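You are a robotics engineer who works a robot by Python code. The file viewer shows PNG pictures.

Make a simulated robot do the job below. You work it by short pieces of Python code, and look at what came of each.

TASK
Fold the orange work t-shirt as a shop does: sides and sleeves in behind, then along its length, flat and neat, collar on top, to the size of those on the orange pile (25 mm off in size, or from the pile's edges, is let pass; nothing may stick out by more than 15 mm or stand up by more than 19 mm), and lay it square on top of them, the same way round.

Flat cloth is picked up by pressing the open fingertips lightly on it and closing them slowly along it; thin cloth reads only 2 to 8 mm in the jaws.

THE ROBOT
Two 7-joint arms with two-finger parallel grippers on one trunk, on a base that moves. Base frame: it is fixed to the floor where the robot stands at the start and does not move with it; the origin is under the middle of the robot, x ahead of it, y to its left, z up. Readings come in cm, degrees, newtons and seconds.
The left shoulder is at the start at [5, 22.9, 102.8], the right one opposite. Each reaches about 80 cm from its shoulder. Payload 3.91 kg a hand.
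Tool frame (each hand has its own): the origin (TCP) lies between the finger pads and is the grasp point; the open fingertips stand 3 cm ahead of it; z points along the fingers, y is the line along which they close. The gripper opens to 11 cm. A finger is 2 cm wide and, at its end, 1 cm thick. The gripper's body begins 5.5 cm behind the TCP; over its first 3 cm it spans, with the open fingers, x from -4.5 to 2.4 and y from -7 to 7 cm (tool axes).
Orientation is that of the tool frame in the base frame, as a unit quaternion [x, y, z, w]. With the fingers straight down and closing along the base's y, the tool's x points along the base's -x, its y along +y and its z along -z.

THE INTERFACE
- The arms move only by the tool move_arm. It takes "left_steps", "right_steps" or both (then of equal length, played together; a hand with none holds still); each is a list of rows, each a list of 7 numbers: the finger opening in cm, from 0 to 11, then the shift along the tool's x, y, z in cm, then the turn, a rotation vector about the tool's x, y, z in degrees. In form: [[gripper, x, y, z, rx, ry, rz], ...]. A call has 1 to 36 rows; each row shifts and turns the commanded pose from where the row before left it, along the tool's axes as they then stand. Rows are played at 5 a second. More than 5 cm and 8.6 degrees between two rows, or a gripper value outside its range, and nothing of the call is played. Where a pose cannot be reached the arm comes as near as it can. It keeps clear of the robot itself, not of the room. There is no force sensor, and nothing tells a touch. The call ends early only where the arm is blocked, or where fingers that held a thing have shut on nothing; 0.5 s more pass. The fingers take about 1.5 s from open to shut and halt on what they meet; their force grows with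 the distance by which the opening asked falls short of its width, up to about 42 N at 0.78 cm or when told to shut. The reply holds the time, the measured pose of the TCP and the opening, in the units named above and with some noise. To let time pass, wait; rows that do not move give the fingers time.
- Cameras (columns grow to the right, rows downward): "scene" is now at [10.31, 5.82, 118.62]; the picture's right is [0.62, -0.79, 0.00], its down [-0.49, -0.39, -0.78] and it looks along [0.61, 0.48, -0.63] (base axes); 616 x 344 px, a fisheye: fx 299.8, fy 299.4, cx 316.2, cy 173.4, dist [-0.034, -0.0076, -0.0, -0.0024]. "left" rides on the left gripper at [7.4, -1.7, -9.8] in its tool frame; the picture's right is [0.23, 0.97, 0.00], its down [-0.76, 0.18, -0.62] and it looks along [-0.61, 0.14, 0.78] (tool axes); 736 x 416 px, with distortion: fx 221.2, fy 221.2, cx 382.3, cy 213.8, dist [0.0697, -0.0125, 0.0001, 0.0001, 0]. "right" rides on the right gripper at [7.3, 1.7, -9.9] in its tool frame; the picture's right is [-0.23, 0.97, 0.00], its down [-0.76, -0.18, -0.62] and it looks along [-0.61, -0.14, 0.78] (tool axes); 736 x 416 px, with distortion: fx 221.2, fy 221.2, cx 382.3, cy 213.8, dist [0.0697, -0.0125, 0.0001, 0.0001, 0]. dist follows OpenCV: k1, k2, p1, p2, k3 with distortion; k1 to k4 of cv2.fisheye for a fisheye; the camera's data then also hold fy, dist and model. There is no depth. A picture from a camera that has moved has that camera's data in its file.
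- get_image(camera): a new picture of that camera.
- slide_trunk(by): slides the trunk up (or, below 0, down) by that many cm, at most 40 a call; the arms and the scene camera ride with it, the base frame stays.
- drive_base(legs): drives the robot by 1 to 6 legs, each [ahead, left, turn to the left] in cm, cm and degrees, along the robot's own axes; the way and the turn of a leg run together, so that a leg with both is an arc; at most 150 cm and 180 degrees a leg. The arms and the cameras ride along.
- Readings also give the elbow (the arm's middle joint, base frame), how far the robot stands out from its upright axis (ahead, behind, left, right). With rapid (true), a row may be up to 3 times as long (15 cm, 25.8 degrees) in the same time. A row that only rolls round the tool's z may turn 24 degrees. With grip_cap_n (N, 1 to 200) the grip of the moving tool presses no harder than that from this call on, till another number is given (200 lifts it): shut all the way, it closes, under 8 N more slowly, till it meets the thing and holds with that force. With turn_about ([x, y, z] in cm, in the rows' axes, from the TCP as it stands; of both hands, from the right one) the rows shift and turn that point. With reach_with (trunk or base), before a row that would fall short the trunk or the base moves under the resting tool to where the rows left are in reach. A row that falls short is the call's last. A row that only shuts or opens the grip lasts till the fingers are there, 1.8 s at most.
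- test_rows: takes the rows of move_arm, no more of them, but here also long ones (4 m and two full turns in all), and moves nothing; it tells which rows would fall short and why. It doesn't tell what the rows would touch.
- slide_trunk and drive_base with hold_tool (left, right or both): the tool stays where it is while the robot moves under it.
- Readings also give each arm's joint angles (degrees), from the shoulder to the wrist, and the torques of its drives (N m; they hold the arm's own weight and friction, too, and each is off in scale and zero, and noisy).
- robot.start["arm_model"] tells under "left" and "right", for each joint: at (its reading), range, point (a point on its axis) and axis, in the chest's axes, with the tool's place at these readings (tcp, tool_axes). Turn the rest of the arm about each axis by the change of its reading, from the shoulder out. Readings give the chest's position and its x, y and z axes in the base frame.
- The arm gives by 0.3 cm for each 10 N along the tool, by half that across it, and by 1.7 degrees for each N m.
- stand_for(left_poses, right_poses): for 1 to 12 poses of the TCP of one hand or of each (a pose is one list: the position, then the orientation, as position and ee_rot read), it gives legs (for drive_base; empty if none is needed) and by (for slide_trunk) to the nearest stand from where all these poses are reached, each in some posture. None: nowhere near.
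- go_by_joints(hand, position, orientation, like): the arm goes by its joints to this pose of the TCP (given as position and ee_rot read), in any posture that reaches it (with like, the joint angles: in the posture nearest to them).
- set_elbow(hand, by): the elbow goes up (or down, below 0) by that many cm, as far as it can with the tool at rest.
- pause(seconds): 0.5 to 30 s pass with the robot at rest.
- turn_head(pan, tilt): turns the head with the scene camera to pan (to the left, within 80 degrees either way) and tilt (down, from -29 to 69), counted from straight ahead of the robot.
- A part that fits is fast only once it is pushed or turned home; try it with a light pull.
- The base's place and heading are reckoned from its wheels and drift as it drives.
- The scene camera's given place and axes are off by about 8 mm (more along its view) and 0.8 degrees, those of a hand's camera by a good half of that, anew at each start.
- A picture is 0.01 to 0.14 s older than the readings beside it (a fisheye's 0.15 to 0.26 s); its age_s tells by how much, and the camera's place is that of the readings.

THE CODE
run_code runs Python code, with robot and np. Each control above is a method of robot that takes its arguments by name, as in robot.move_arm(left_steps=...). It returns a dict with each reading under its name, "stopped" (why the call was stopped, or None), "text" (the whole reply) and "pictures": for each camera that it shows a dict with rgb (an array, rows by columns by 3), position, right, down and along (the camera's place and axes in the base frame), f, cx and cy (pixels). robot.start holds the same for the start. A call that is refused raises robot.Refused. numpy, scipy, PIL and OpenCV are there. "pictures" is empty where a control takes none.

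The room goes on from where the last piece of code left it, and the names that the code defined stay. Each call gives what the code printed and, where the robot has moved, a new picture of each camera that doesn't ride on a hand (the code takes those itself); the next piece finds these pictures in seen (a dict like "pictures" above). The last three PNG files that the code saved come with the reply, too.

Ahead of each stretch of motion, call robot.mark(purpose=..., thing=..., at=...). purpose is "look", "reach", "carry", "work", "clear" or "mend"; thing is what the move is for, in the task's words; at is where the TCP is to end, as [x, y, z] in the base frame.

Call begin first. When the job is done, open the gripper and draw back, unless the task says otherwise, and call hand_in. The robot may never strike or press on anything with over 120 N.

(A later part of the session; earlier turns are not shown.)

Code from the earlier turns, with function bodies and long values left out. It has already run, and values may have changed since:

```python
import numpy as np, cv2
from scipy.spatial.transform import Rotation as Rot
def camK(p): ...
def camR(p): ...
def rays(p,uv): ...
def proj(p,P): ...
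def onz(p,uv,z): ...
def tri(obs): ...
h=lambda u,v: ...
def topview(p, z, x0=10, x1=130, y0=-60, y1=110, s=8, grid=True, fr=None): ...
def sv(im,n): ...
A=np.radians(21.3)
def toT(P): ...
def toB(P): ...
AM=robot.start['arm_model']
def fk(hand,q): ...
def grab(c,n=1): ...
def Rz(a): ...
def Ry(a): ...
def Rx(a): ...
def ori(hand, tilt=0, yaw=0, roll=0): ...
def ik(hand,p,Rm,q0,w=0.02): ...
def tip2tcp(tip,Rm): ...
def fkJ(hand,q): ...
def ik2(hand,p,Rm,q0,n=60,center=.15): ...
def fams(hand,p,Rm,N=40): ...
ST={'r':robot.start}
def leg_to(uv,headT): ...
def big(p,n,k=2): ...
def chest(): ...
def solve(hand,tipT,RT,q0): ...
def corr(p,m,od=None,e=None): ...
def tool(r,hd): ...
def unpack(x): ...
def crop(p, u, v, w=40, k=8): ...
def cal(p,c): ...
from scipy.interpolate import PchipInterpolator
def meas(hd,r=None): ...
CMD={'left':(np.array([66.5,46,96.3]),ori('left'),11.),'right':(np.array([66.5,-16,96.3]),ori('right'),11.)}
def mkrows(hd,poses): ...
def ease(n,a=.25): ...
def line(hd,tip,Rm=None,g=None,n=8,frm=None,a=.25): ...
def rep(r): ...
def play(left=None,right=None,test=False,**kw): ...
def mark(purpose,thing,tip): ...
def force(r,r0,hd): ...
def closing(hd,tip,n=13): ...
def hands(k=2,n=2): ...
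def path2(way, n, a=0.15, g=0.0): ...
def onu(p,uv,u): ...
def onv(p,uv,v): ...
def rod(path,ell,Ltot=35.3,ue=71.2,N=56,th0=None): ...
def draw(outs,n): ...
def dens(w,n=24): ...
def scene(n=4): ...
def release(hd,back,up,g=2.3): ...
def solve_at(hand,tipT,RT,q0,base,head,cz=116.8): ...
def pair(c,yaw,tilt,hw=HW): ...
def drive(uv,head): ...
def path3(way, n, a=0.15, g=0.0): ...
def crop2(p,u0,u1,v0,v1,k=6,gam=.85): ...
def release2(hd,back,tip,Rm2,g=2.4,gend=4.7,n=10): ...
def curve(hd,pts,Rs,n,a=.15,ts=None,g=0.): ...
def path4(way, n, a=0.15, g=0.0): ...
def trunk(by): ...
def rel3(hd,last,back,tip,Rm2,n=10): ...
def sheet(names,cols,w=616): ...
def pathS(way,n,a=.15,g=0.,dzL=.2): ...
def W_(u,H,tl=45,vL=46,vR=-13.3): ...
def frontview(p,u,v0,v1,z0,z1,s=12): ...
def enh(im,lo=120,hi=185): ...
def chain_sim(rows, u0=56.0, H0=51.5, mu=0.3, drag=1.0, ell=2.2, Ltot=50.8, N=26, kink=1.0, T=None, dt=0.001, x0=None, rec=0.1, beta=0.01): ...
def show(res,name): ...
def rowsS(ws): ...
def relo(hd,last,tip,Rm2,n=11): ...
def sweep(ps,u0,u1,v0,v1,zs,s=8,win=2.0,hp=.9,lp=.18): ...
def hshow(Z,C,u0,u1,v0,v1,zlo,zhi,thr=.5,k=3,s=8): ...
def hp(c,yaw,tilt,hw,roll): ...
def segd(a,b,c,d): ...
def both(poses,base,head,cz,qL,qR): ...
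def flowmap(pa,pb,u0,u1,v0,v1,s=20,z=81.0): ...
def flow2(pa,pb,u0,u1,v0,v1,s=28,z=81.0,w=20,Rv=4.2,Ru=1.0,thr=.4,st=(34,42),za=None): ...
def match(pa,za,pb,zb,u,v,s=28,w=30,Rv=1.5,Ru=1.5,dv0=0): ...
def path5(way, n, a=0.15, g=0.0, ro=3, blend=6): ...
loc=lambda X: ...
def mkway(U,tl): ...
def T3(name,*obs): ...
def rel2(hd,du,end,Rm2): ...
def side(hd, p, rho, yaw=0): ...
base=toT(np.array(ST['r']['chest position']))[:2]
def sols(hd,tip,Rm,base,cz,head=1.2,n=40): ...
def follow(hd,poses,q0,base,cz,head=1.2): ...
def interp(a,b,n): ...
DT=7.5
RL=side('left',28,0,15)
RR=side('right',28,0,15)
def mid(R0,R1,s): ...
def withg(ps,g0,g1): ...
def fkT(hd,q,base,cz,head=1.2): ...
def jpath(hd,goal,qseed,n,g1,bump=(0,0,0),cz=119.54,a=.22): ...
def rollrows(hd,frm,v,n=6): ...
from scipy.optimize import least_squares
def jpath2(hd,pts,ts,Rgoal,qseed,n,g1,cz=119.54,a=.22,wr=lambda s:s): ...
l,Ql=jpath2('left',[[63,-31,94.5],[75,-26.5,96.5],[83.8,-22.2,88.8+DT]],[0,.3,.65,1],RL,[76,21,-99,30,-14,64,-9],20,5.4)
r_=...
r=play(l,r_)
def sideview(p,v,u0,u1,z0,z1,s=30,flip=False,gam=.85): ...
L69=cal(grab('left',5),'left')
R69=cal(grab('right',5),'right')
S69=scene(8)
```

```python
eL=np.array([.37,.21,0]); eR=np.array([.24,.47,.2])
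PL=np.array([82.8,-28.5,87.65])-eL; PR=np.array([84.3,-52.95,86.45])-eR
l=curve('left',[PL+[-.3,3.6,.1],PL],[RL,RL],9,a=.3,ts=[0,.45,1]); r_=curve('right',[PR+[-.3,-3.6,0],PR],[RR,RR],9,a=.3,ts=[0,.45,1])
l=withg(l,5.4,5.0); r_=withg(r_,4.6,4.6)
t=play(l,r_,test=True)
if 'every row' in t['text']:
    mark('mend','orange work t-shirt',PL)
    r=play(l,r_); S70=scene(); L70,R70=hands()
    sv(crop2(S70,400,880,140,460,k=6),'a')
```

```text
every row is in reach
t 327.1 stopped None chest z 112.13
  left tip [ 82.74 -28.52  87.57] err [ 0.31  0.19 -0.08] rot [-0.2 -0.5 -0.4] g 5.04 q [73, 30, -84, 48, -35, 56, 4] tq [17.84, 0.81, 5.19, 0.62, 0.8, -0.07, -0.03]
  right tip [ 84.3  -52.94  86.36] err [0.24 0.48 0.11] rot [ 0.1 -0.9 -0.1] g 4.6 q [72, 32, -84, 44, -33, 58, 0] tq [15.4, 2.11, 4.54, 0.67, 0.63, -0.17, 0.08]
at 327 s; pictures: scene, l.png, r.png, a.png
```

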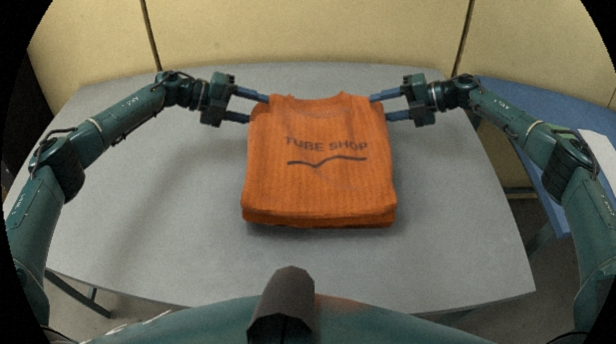

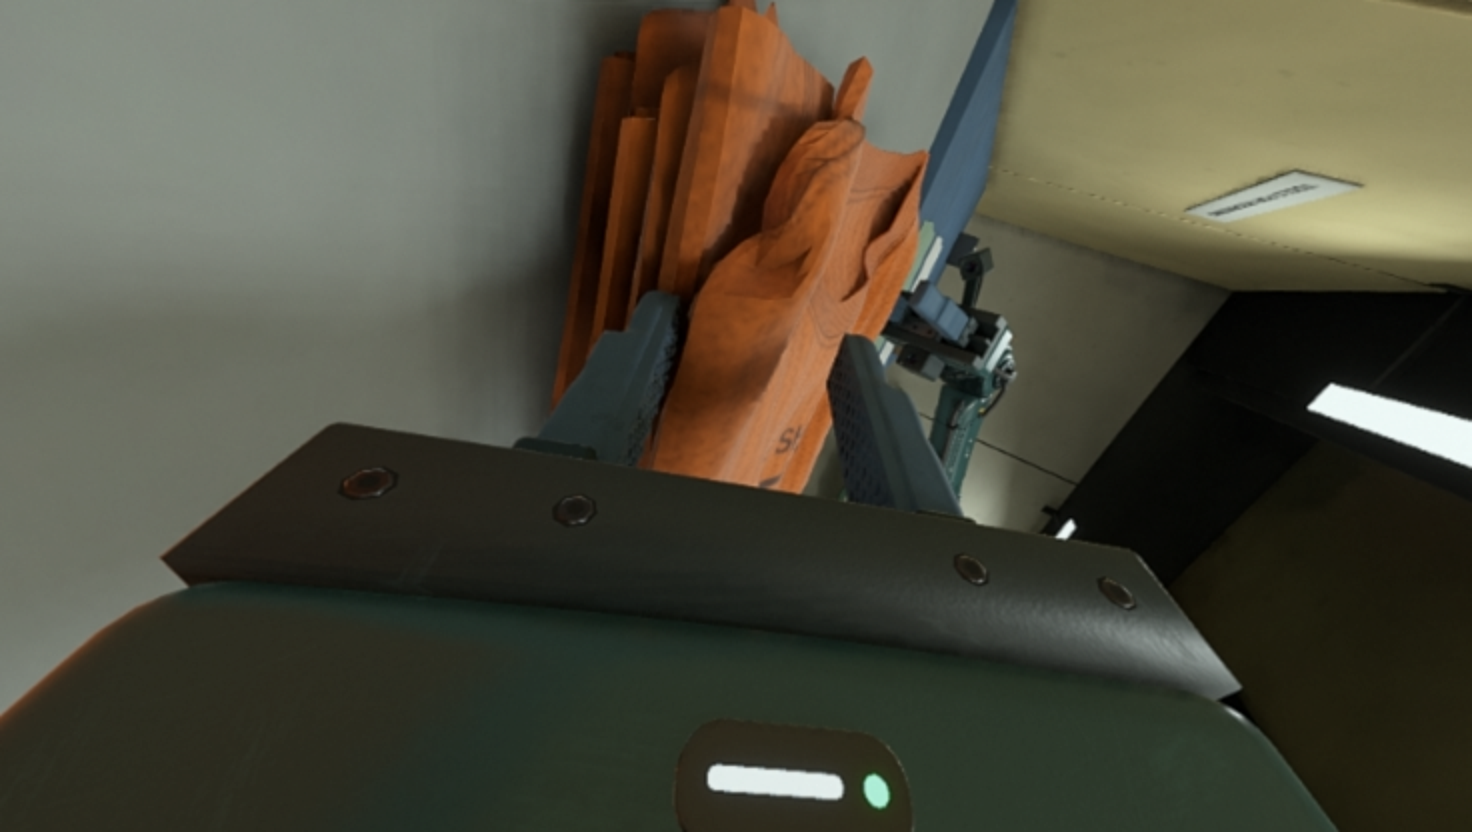

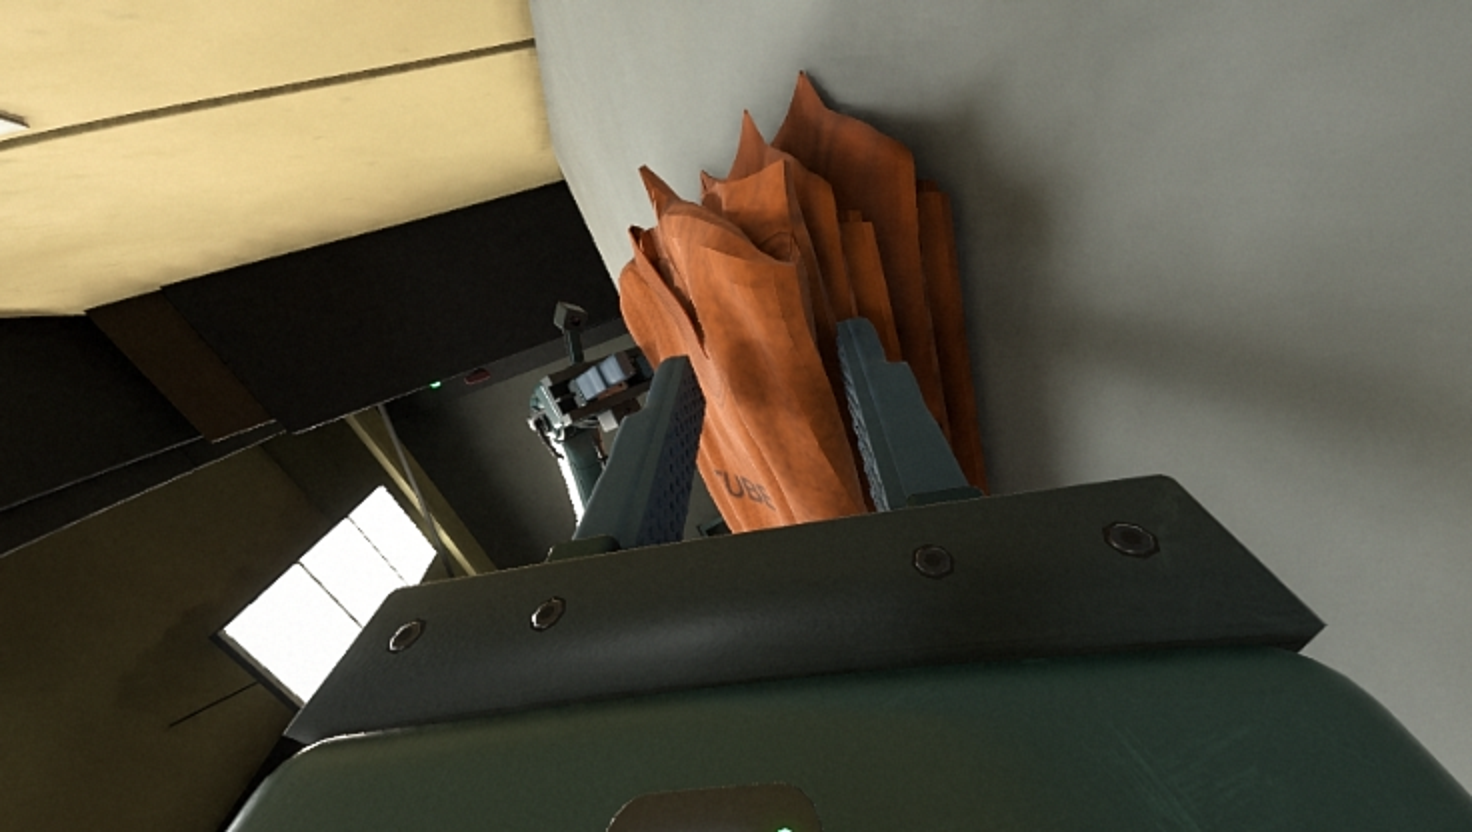

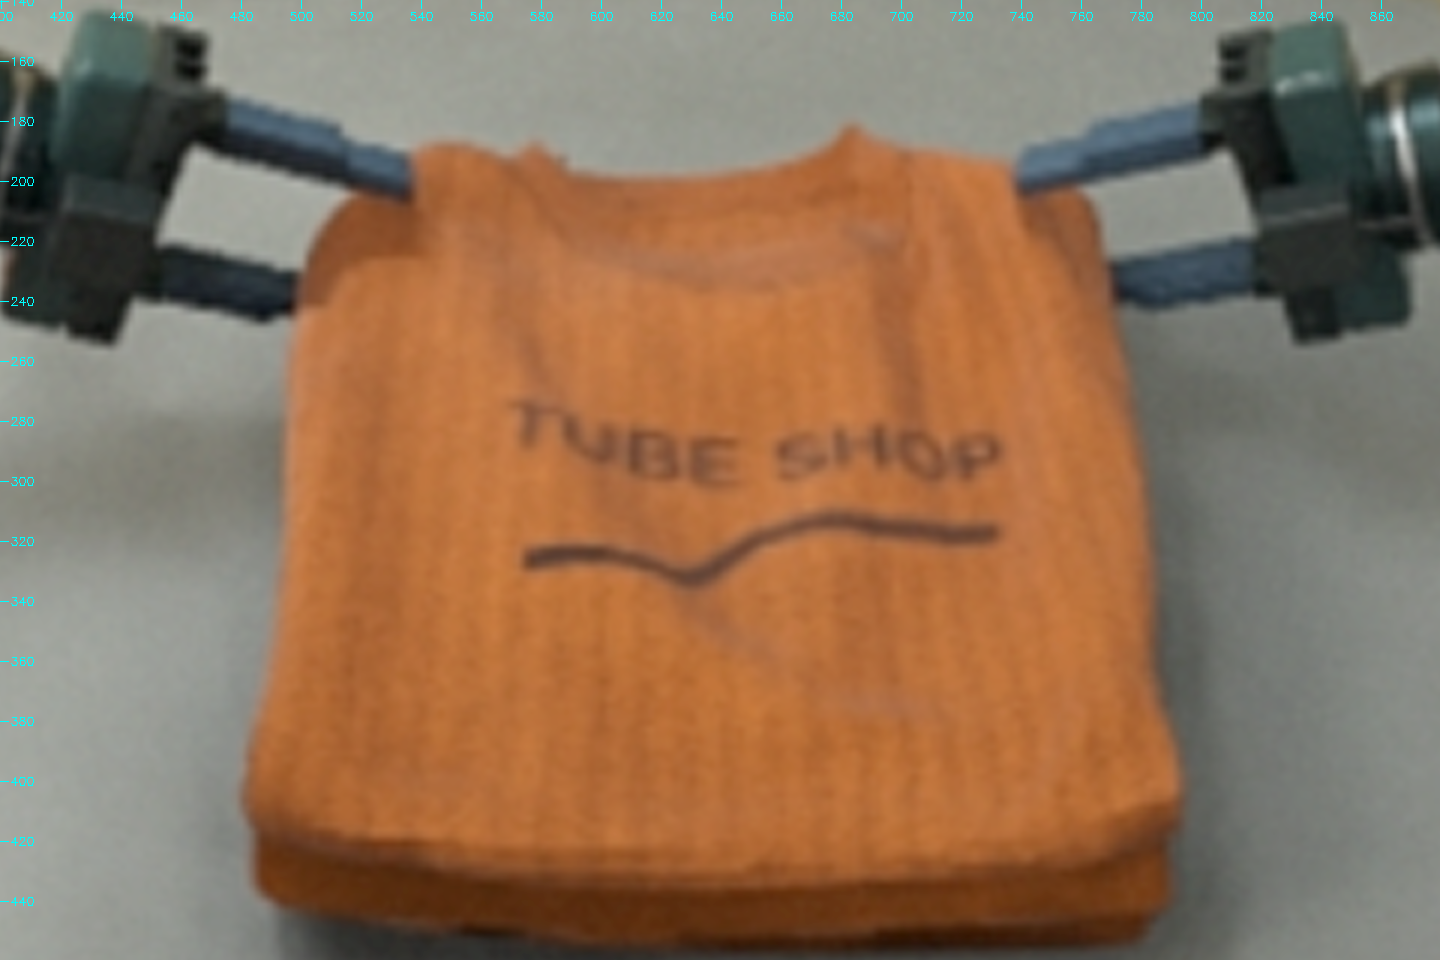

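```python
def closeto(hd,d,n=8):
    t,Rm,g=CMD[hd]; return [(t+np.array(d)*s,Rm,g*(1-s)) for s in np.linspace(0,1,n+1)[1:]]+[(t+np.array(d),Rm,0.)]*2
l=closeto('left',[0,0,-.4]); r_=closeto('right',[0,.2,-.2])
r=play(l,r_)
def arc(hd,pts,rhos,yaws,n,ts=None,a=.2,p=28,g=0.):
    P=np.array([CMD[hd][0]]+[np.array(q,float) for q in pts]); ts=np.linspace(0,1,len(P)) if ts is None else np.array(ts); s=np.minimum(ease(n,a),1)
    Q=PchipInterpolator(ts,P)(s); rr=PchipInterpolator(ts,rhos)(s); yy=PchipInterpolator(ts,yaws)(s)
    pp=PchipInterpolator(ts,p)(s) if np.ndim(p) else np.full(n,p)
    return [(q,side(hd,pi_,a_,y_),g) for q,a_,y_,pi_ in zip(Q,rr,yy,pp)]
if r['stopped'] is None:
    l=arc('left',[[81.6,-28.6,90.3],[78.6,-28.6,94.0]],[0,28,62],[15,15,14],9,a=.3); r_=arc('right',[[83.0,-53.4,89.6],[79.8,-53.5,93.8]],[0,28,62],[15,15,14],9,a=.3)
    t=play(l,r_,test=True)
    if 'every row' in t['text']:
        r=play(l,r_); S71=scene(); L71,R71=hands(); sv(crop2(S71,400,880,100,460,k=6),'a')
```

```text
t 340.1 stopped None chest z 112.13
  left tip [ 82.73 -28.49  87.18] err [ 0.3   0.22 -0.07] rot [-0.2 -0.5 -0.5] g 0.36 q [72, 30, -84, 48, -35, 57, 3] tq [17.55, 0.53, 5.29, 0.51, 0.78, -0.07, -0.04]
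  right tip [ 84.29 -52.75  86.16] err [0.23 0.47 0.11] rot [ 0.1 -0.9 -0.1] g 0.65 q [72, 31, -84, 44, -33, 58, 0] tq [15.36, 1.64, 4.53, 0.51, 0.65, -0.2, 0.07]
every row is in reach
Traceback (most recent call last):
  File "code157", line 14, in <module>
    r=play(l,r_); S71=scene(); L71,R71=hands(); sv(crop2(S71,400,880,100,460,k=6),'a')
  File "code16", line 27, in play
    r=robot.move_arm(**a,**kw); ST['r']=r
Refused: row 4 steps farther than a row can; nothing moved
at 340 s; pictures: scene
```

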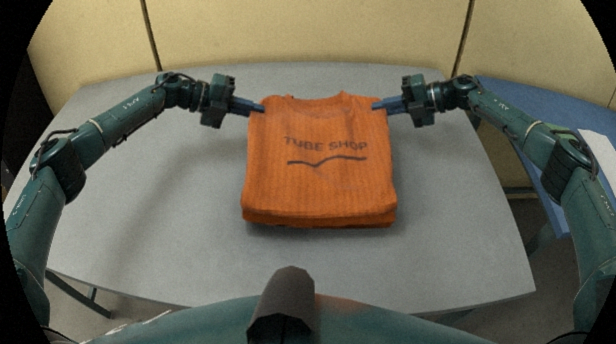

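```python
S71=scene(); L71,R71=hands(); sv(crop2(S71,400,880,140,460,k=6),'a')
```

```text
at 340 s; pictures: l.png, r.png, a.png
```

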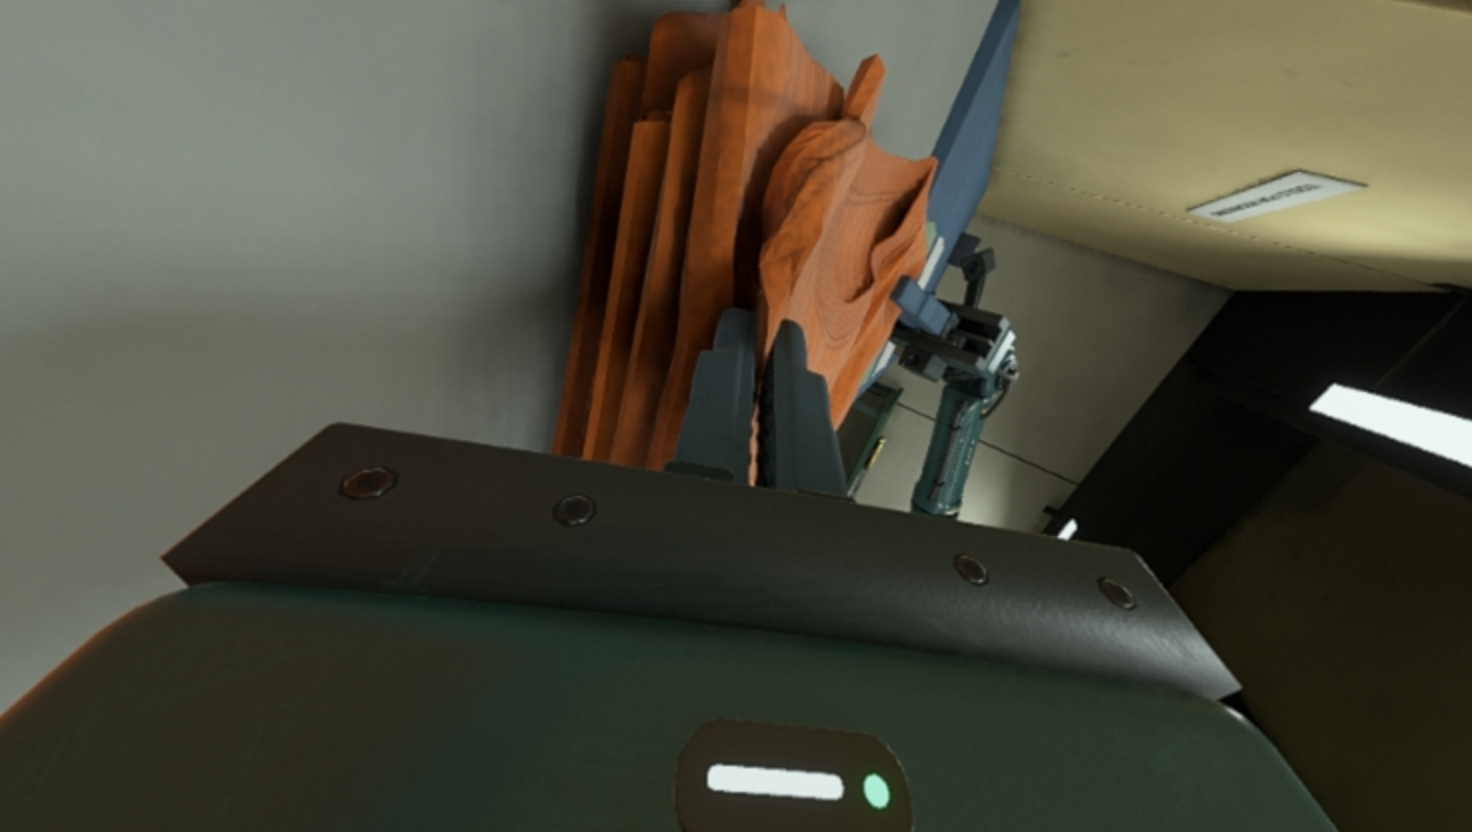

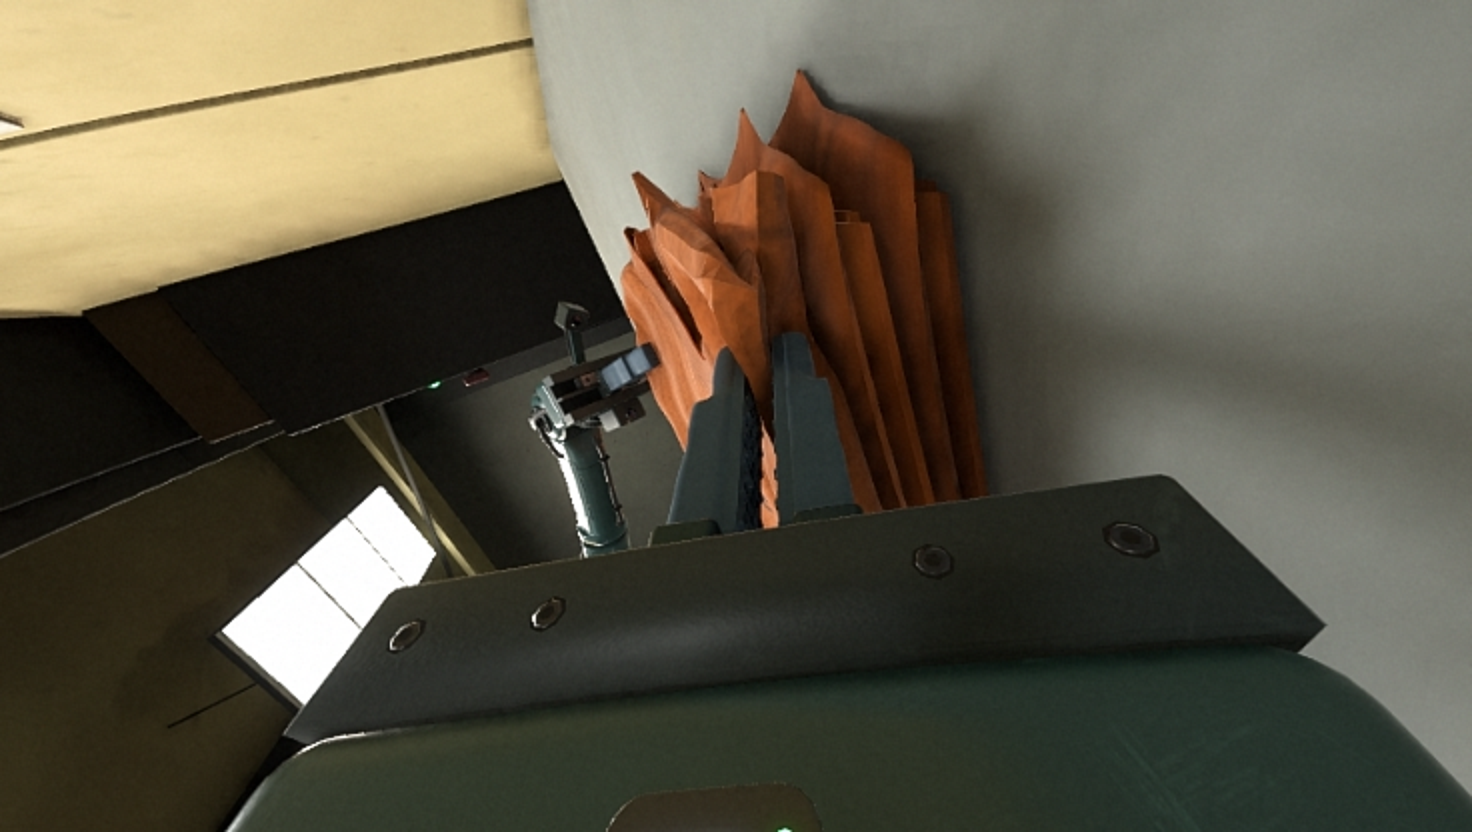

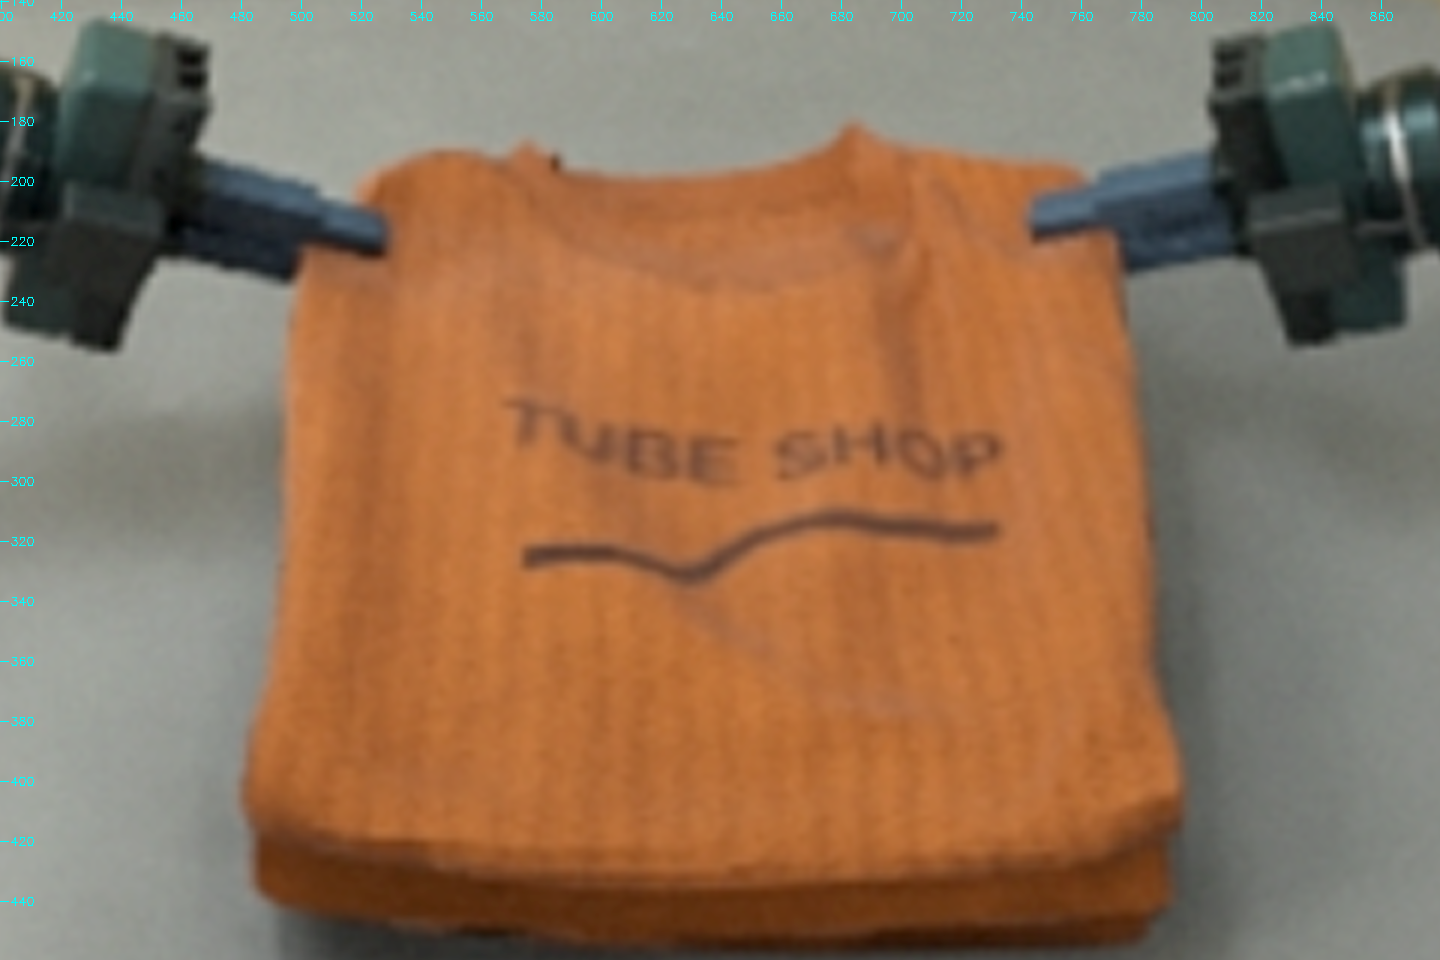

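```python
R71=cal(grab('right',6),'right')
sv(np.hstack([crop2(R70,660,920,140,520,k=6,gam=.7),crop2(R71,660,920,140,520,k=6,gam=.7)]),'a')
sv(np.vstack([sideview(R70,-53.5,76,94,80,91,s=60,gam=.7),sideview(R71,-53.5,76,94,80,91,s=60,gam=.7)]),'b')
# hem corner from two right-camera positions
T3('hem corner 69/70',(R69,(766,205)),(R70,(784,160)))
T3('pile corner 69/70',(R69,(826,243)),(R70,(872,222)))
T3('shoulder corner 69/70',(R69,(772,269)),(R70,(794,263)))
```

```text
hem corner 69/70 [ 89.4 -53.4  83.9] [0.08, 0.08]
pile corner 69/70 [ 87.1 -53.5  81.7] [0.02, 0.02]
shoulder corner 69/70 [ 86.8 -51.7  83.7] [0.07, 0.07]
at 340 s; pictures: a.png, b.png
```

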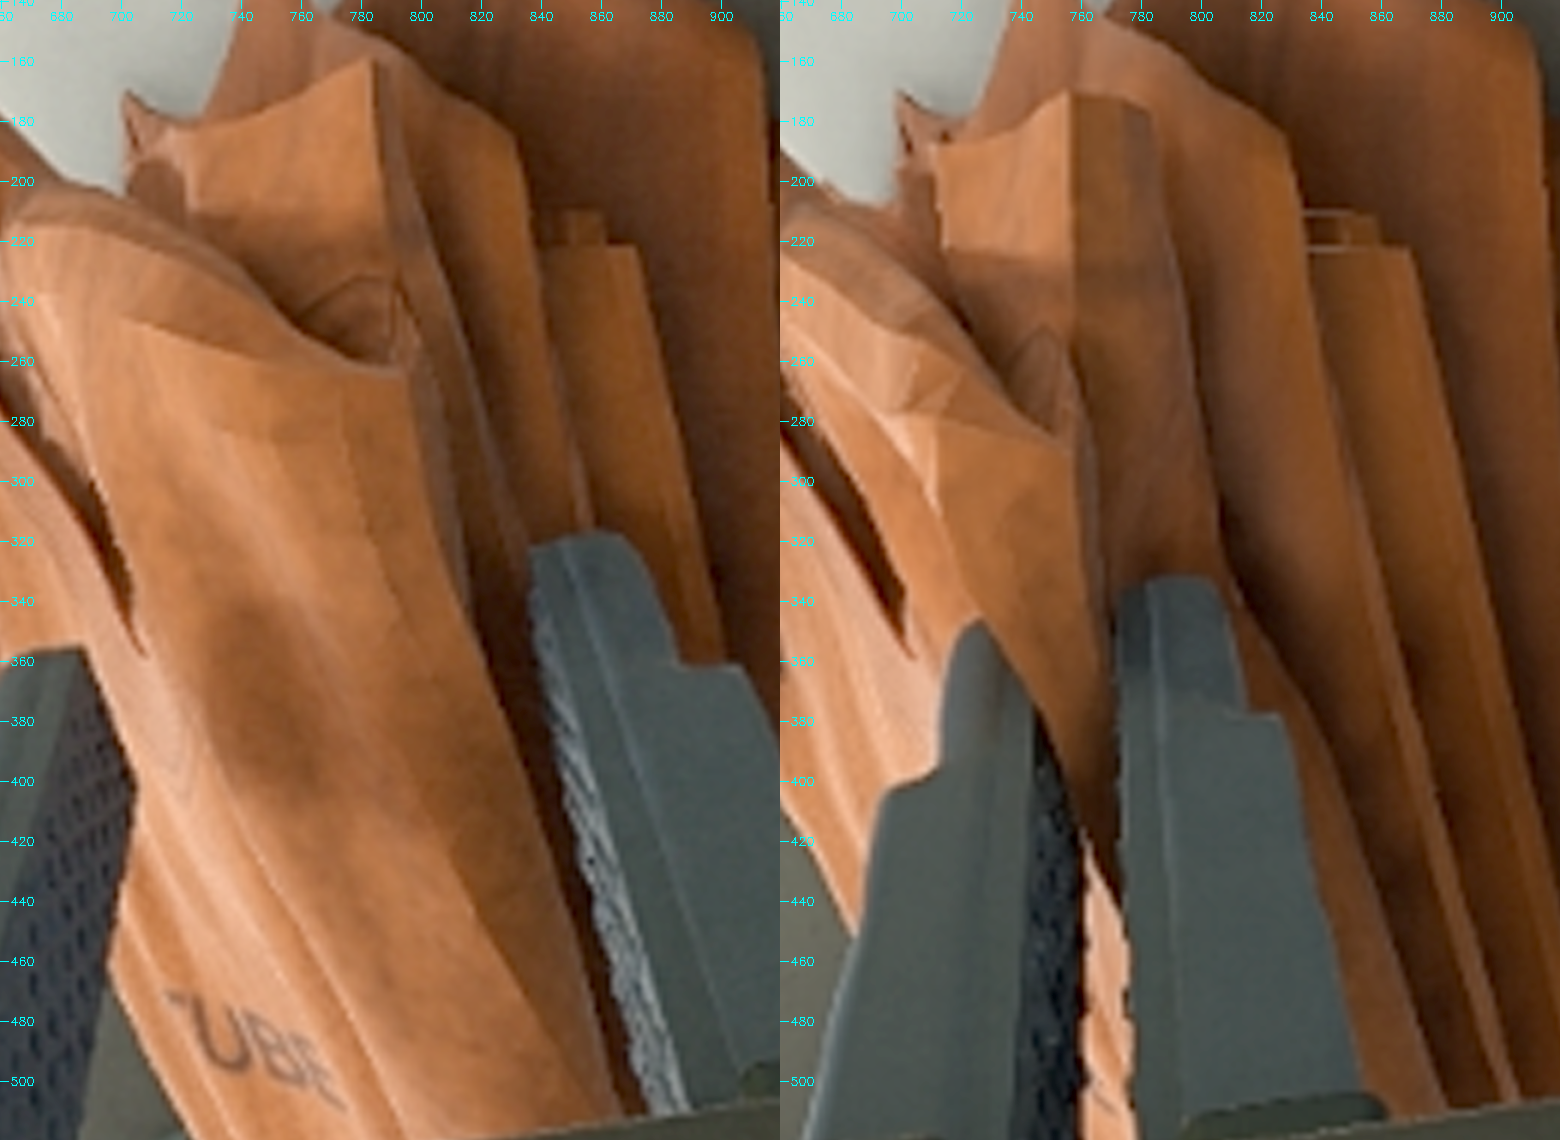

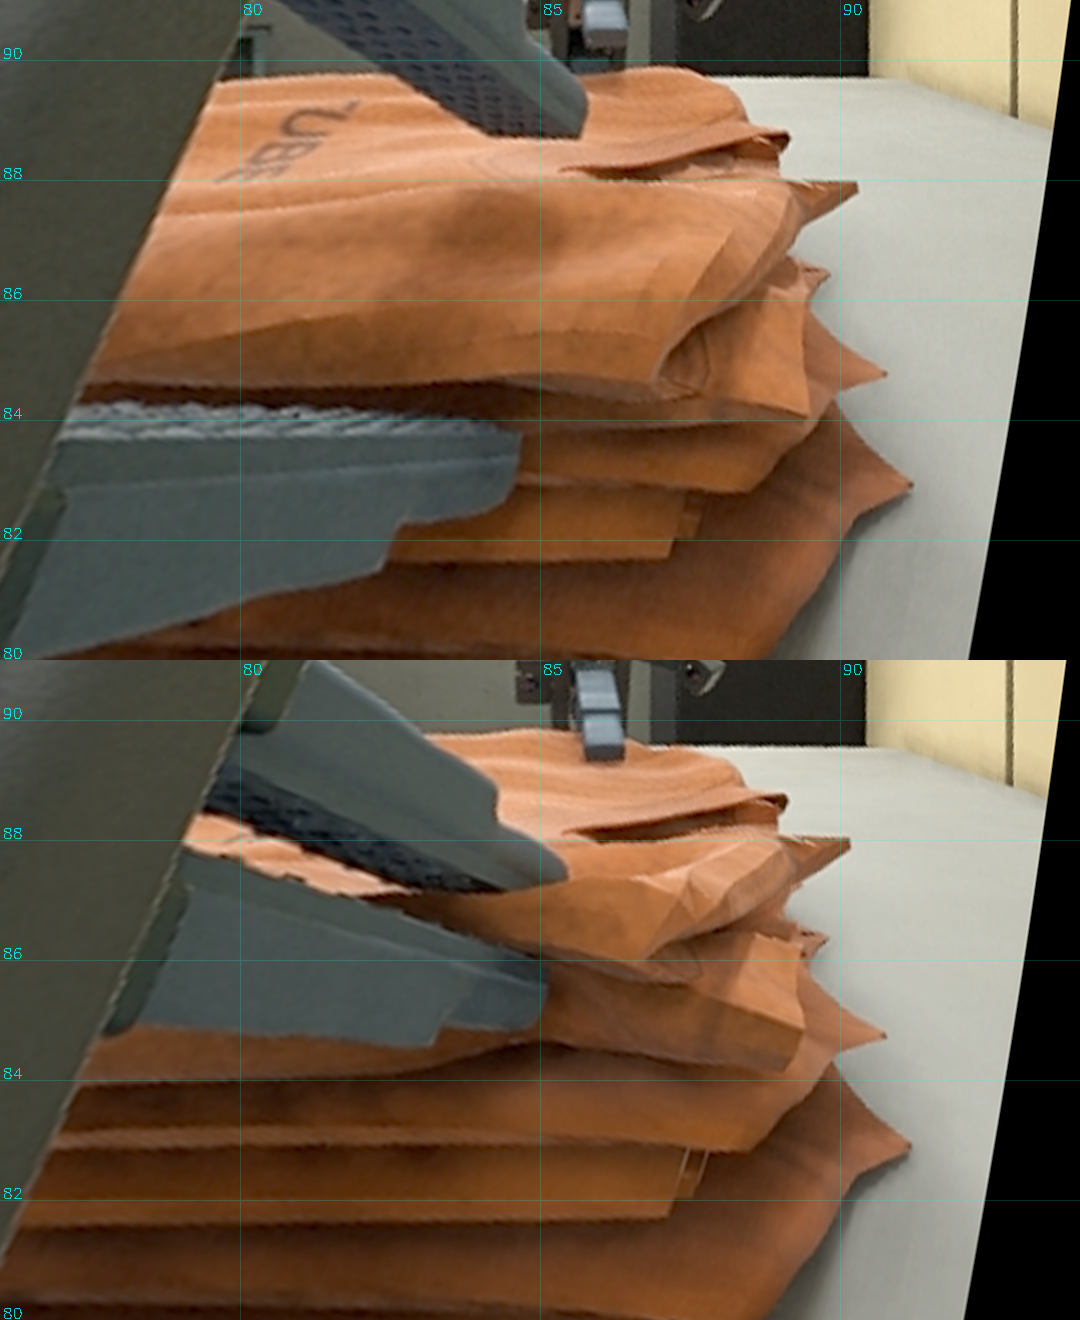

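```python
c,Rm,_=CMD['right']
rr=[(c+[0,-.15,.35],Rm,2.0),(c+[0,-.4,.5],Rm,2.4),(c+[-.1,-1.1,.7],Rm,2.4),(c+[-.2,-1.7,.9],Rm,2.4),(c+[-.2,-1.7,1.15],Rm,2.4)]
r=play(None,rr); R72=cal(grab('right',4),'right'); sv(crop2(R72,600,960,100,520,k=6,gam=.7),'a')
```

```text
t 341.5 stopped None chest z 112.13
  left tip [ 82.73 -28.49  87.18] err [ 0.3   0.22 -0.07] rot [-0.2 -0.5 -0.5] g 0.36 q [72, 30, -84, 48, -35, 57, 3] tq [17.65, 0.53, 5.21, 0.5, 0.79, -0.08, 0.0]
  right tip [ 84.1  -54.49  87.24] err [0.24 0.43 0.04] rot [ 0.1 -0.9 -0.1] g 2.43 q [72, 34, -83, 46, -33, 59, 1] tq [15.56, 1.4, 4.4, 0.11, 0.64, -0.08, 0.08]
at 342 s; pictures: scene, a.png
```

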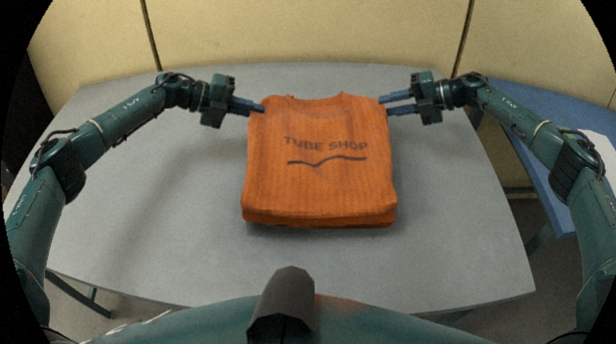

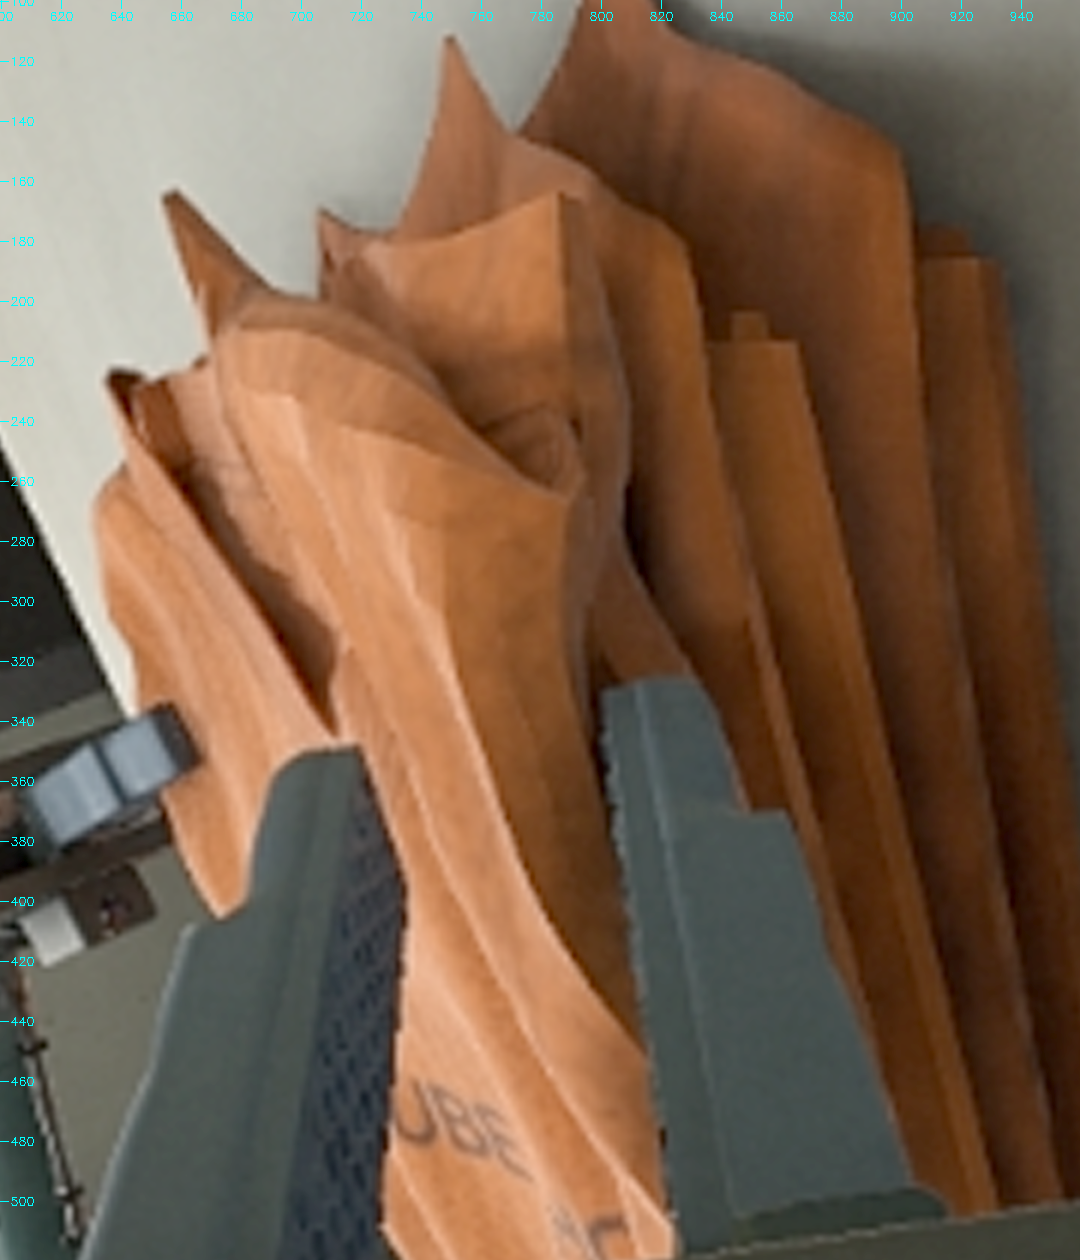

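```python
sv(np.vstack([sideview(R69,-53.8,76,94,80,91,s=60,gam=.65),sideview(R72,-53.8,76,94,80,91,s=60,gam=.65)]),'b')
S72=scene(8); sv(np.hstack([crop2(S69,680,860,150,330,k=9),crop2(S72,680,860,150,330,k=9)]),'a'); print(toT(R72['position']))
```

```text
[ 87.85 -67.78  91.79]
at 342 s; pictures: b.png, a.png
```

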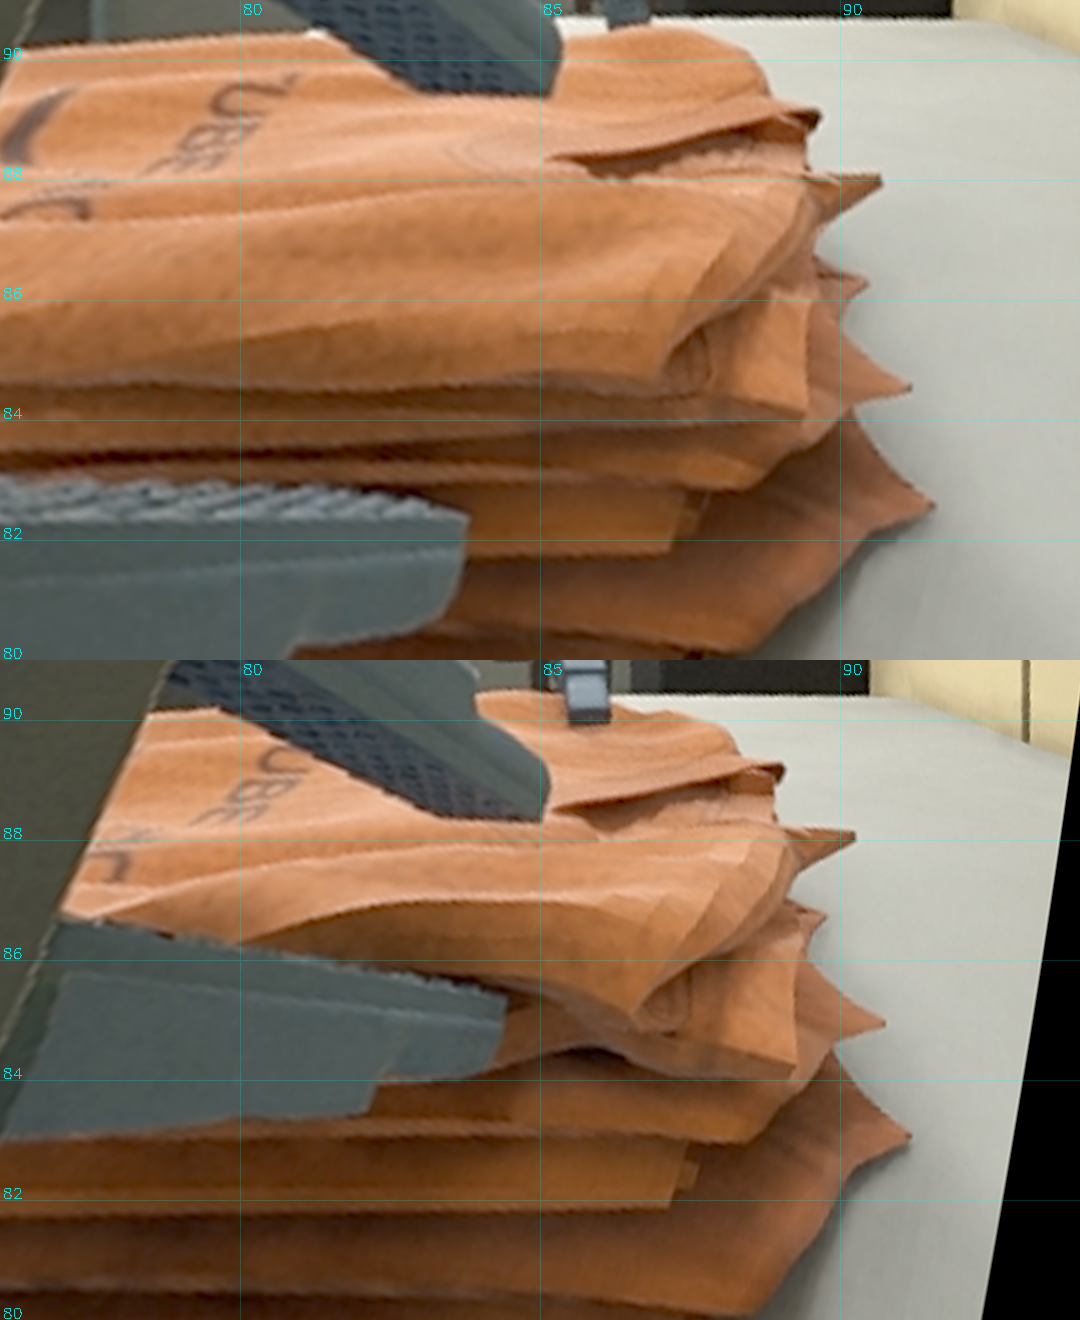

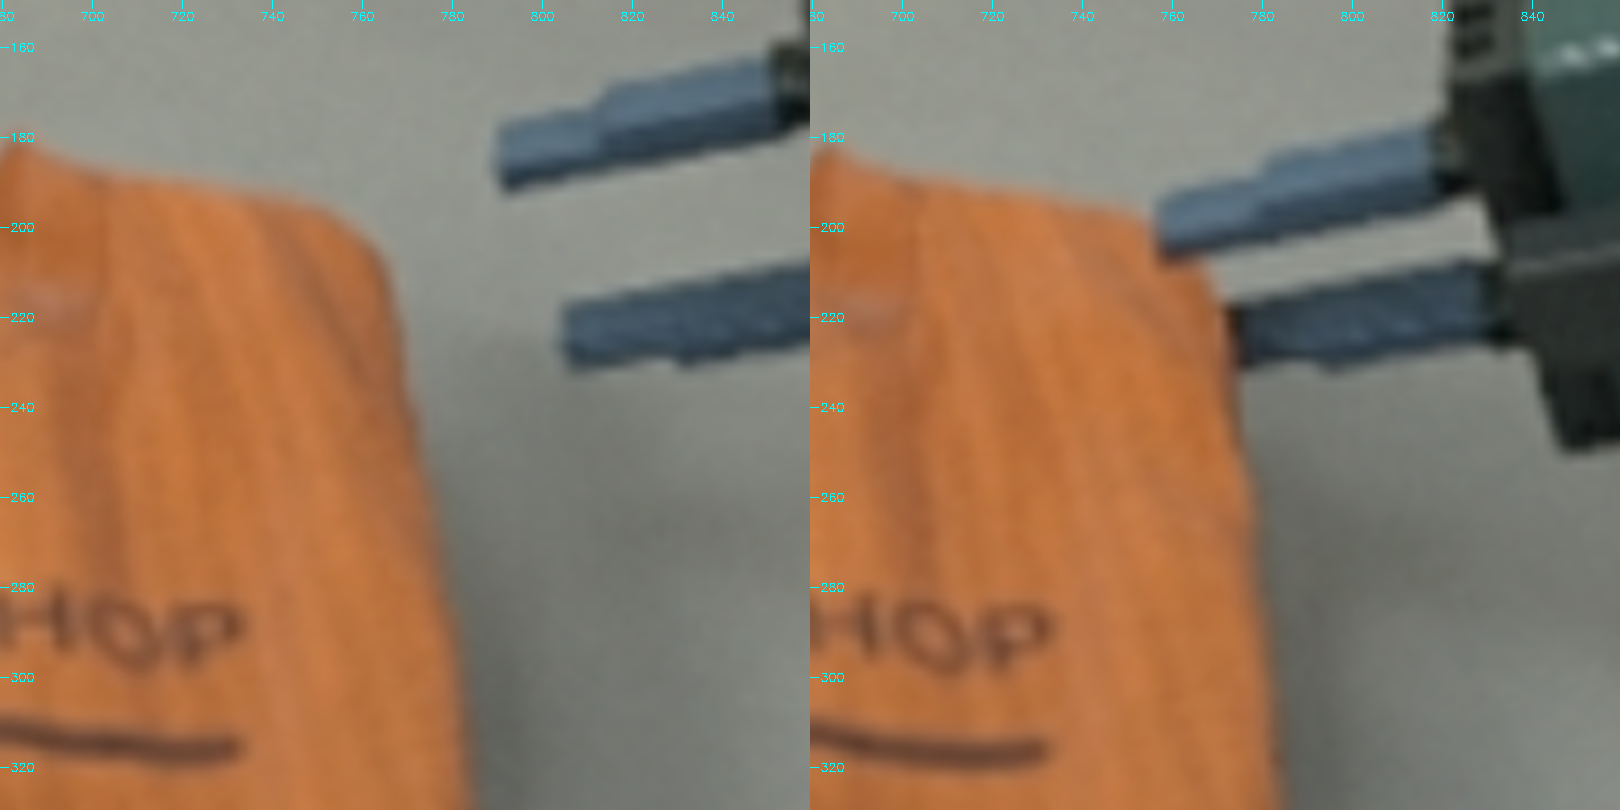

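```python
c,Rm,_=CMD['right']
rr=[(c+[0,.5,.25],Rm,2.4),(c+[.05,1.0,.5],Rm,2.3),(c+[.1,1.45,.45],Rm,1.8),(c+[.1,1.45,.3],Rm,0.),(c+[.1,1.45,.3],Rm,0.)]
r=play(None,rr); R73=cal(grab('right',4),'right'); sv(crop2(R73,600,960,100,520,k=6,gam=.7),'a')
```

```text
t 342.6 stopped None chest z 112.13
  left tip [ 82.73 -28.49  87.18] err [ 0.3   0.22 -0.07] rot [-0.2 -0.5 -0.5] g 0.36 q [72, 30, -84, 48, -35, 57, 3] tq [17.6, 0.48, 5.32, 0.61, 0.77, -0.1, 0.02]
  right tip [ 84.16 -52.99  87.61] err [0.2  0.48 0.11] rot [ 0.1 -0.8 -0. ] g 0.25 q [73, 33, -84, 47, -34, 57, 2] tq [14.84, 1.97, 4.94, 0.82, 0.68, -0.24, -0.02]
at 343 s; pictures: scene, a.png
```

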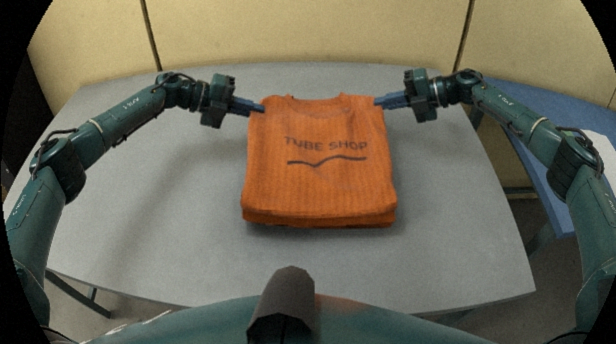

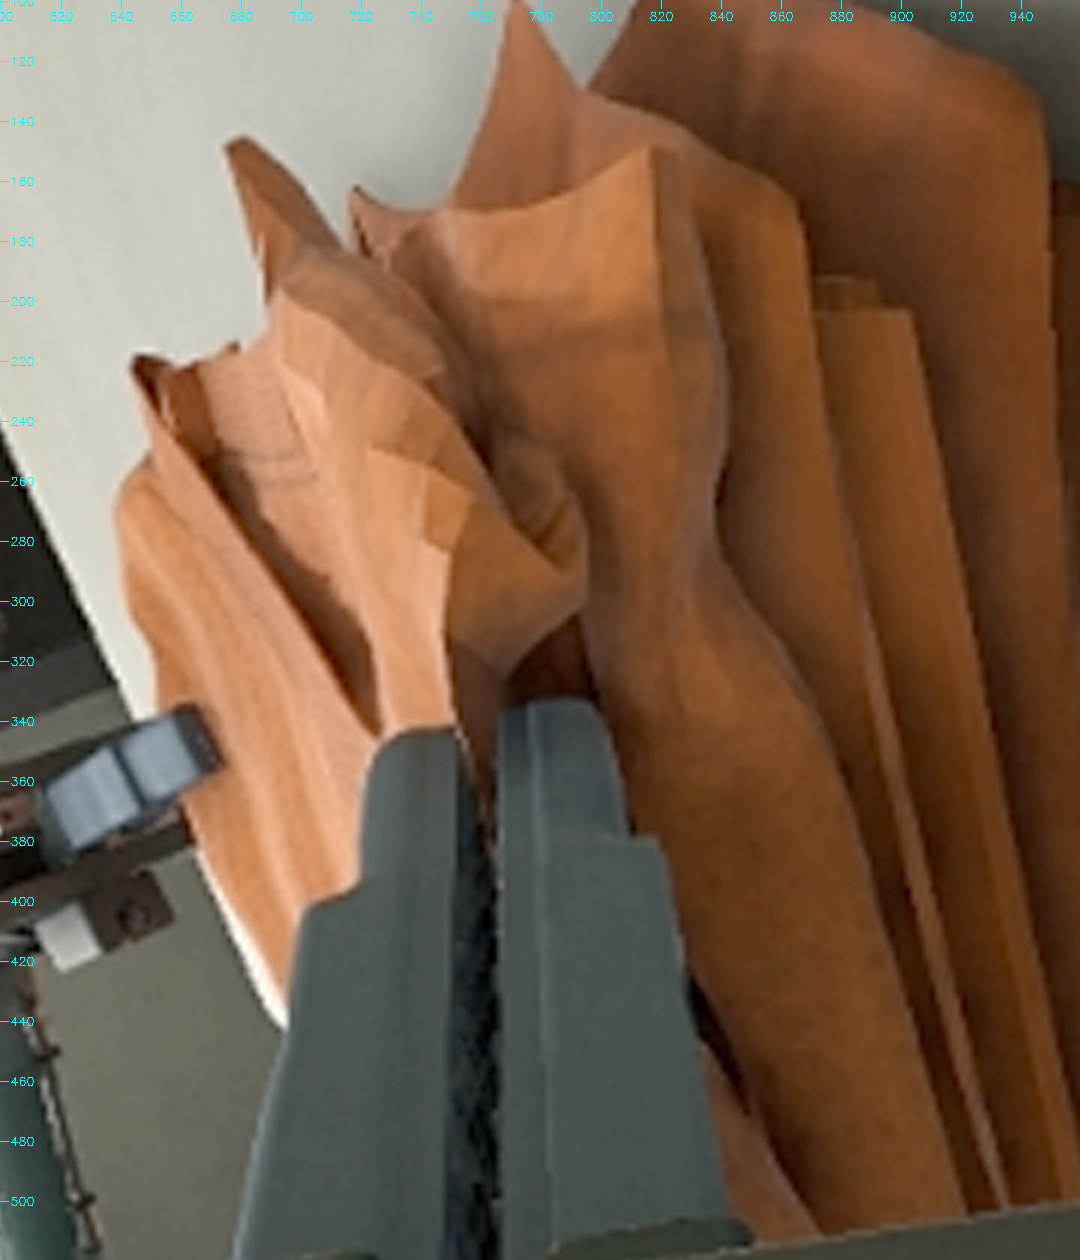

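```python
l=arc('left',[[81.2,-28.7,90.8],[77.2,-28.7,95.0]],[0,34,78],[15,15,13],13,a=.22); r_=arc('right',[[82.4,-53.6,90.7],[78.2,-53.7,94.8]],[0,34,78],[15,15,13],13,a=.22)
print(np.linalg.norm(np.array(mkrows('left',l))[:,4:],axis=1).max())
t=play(l,r_,test=True)
if 'every row' in t['text']:
    r=play(l,r_); S74=scene(); L74,R74=hands(); sv(crop2(S74,400,880,60,460,k=5),'a')
```

```text
9.131967820716534
every row is in reach
Traceback (most recent call last):
  File "code163", line 5, in <module>
    r=play(l,r_); S74=scene(); L74,R74=hands(); sv(crop2(S74,400,880,60,460,k=5),'a')
  File "code16", line 27, in play
    r=robot.move_arm(**a,**kw); ST['r']=r
Refused: row 9 steps farther than a row can; nothing moved
at 343 s; pictures: scene
```

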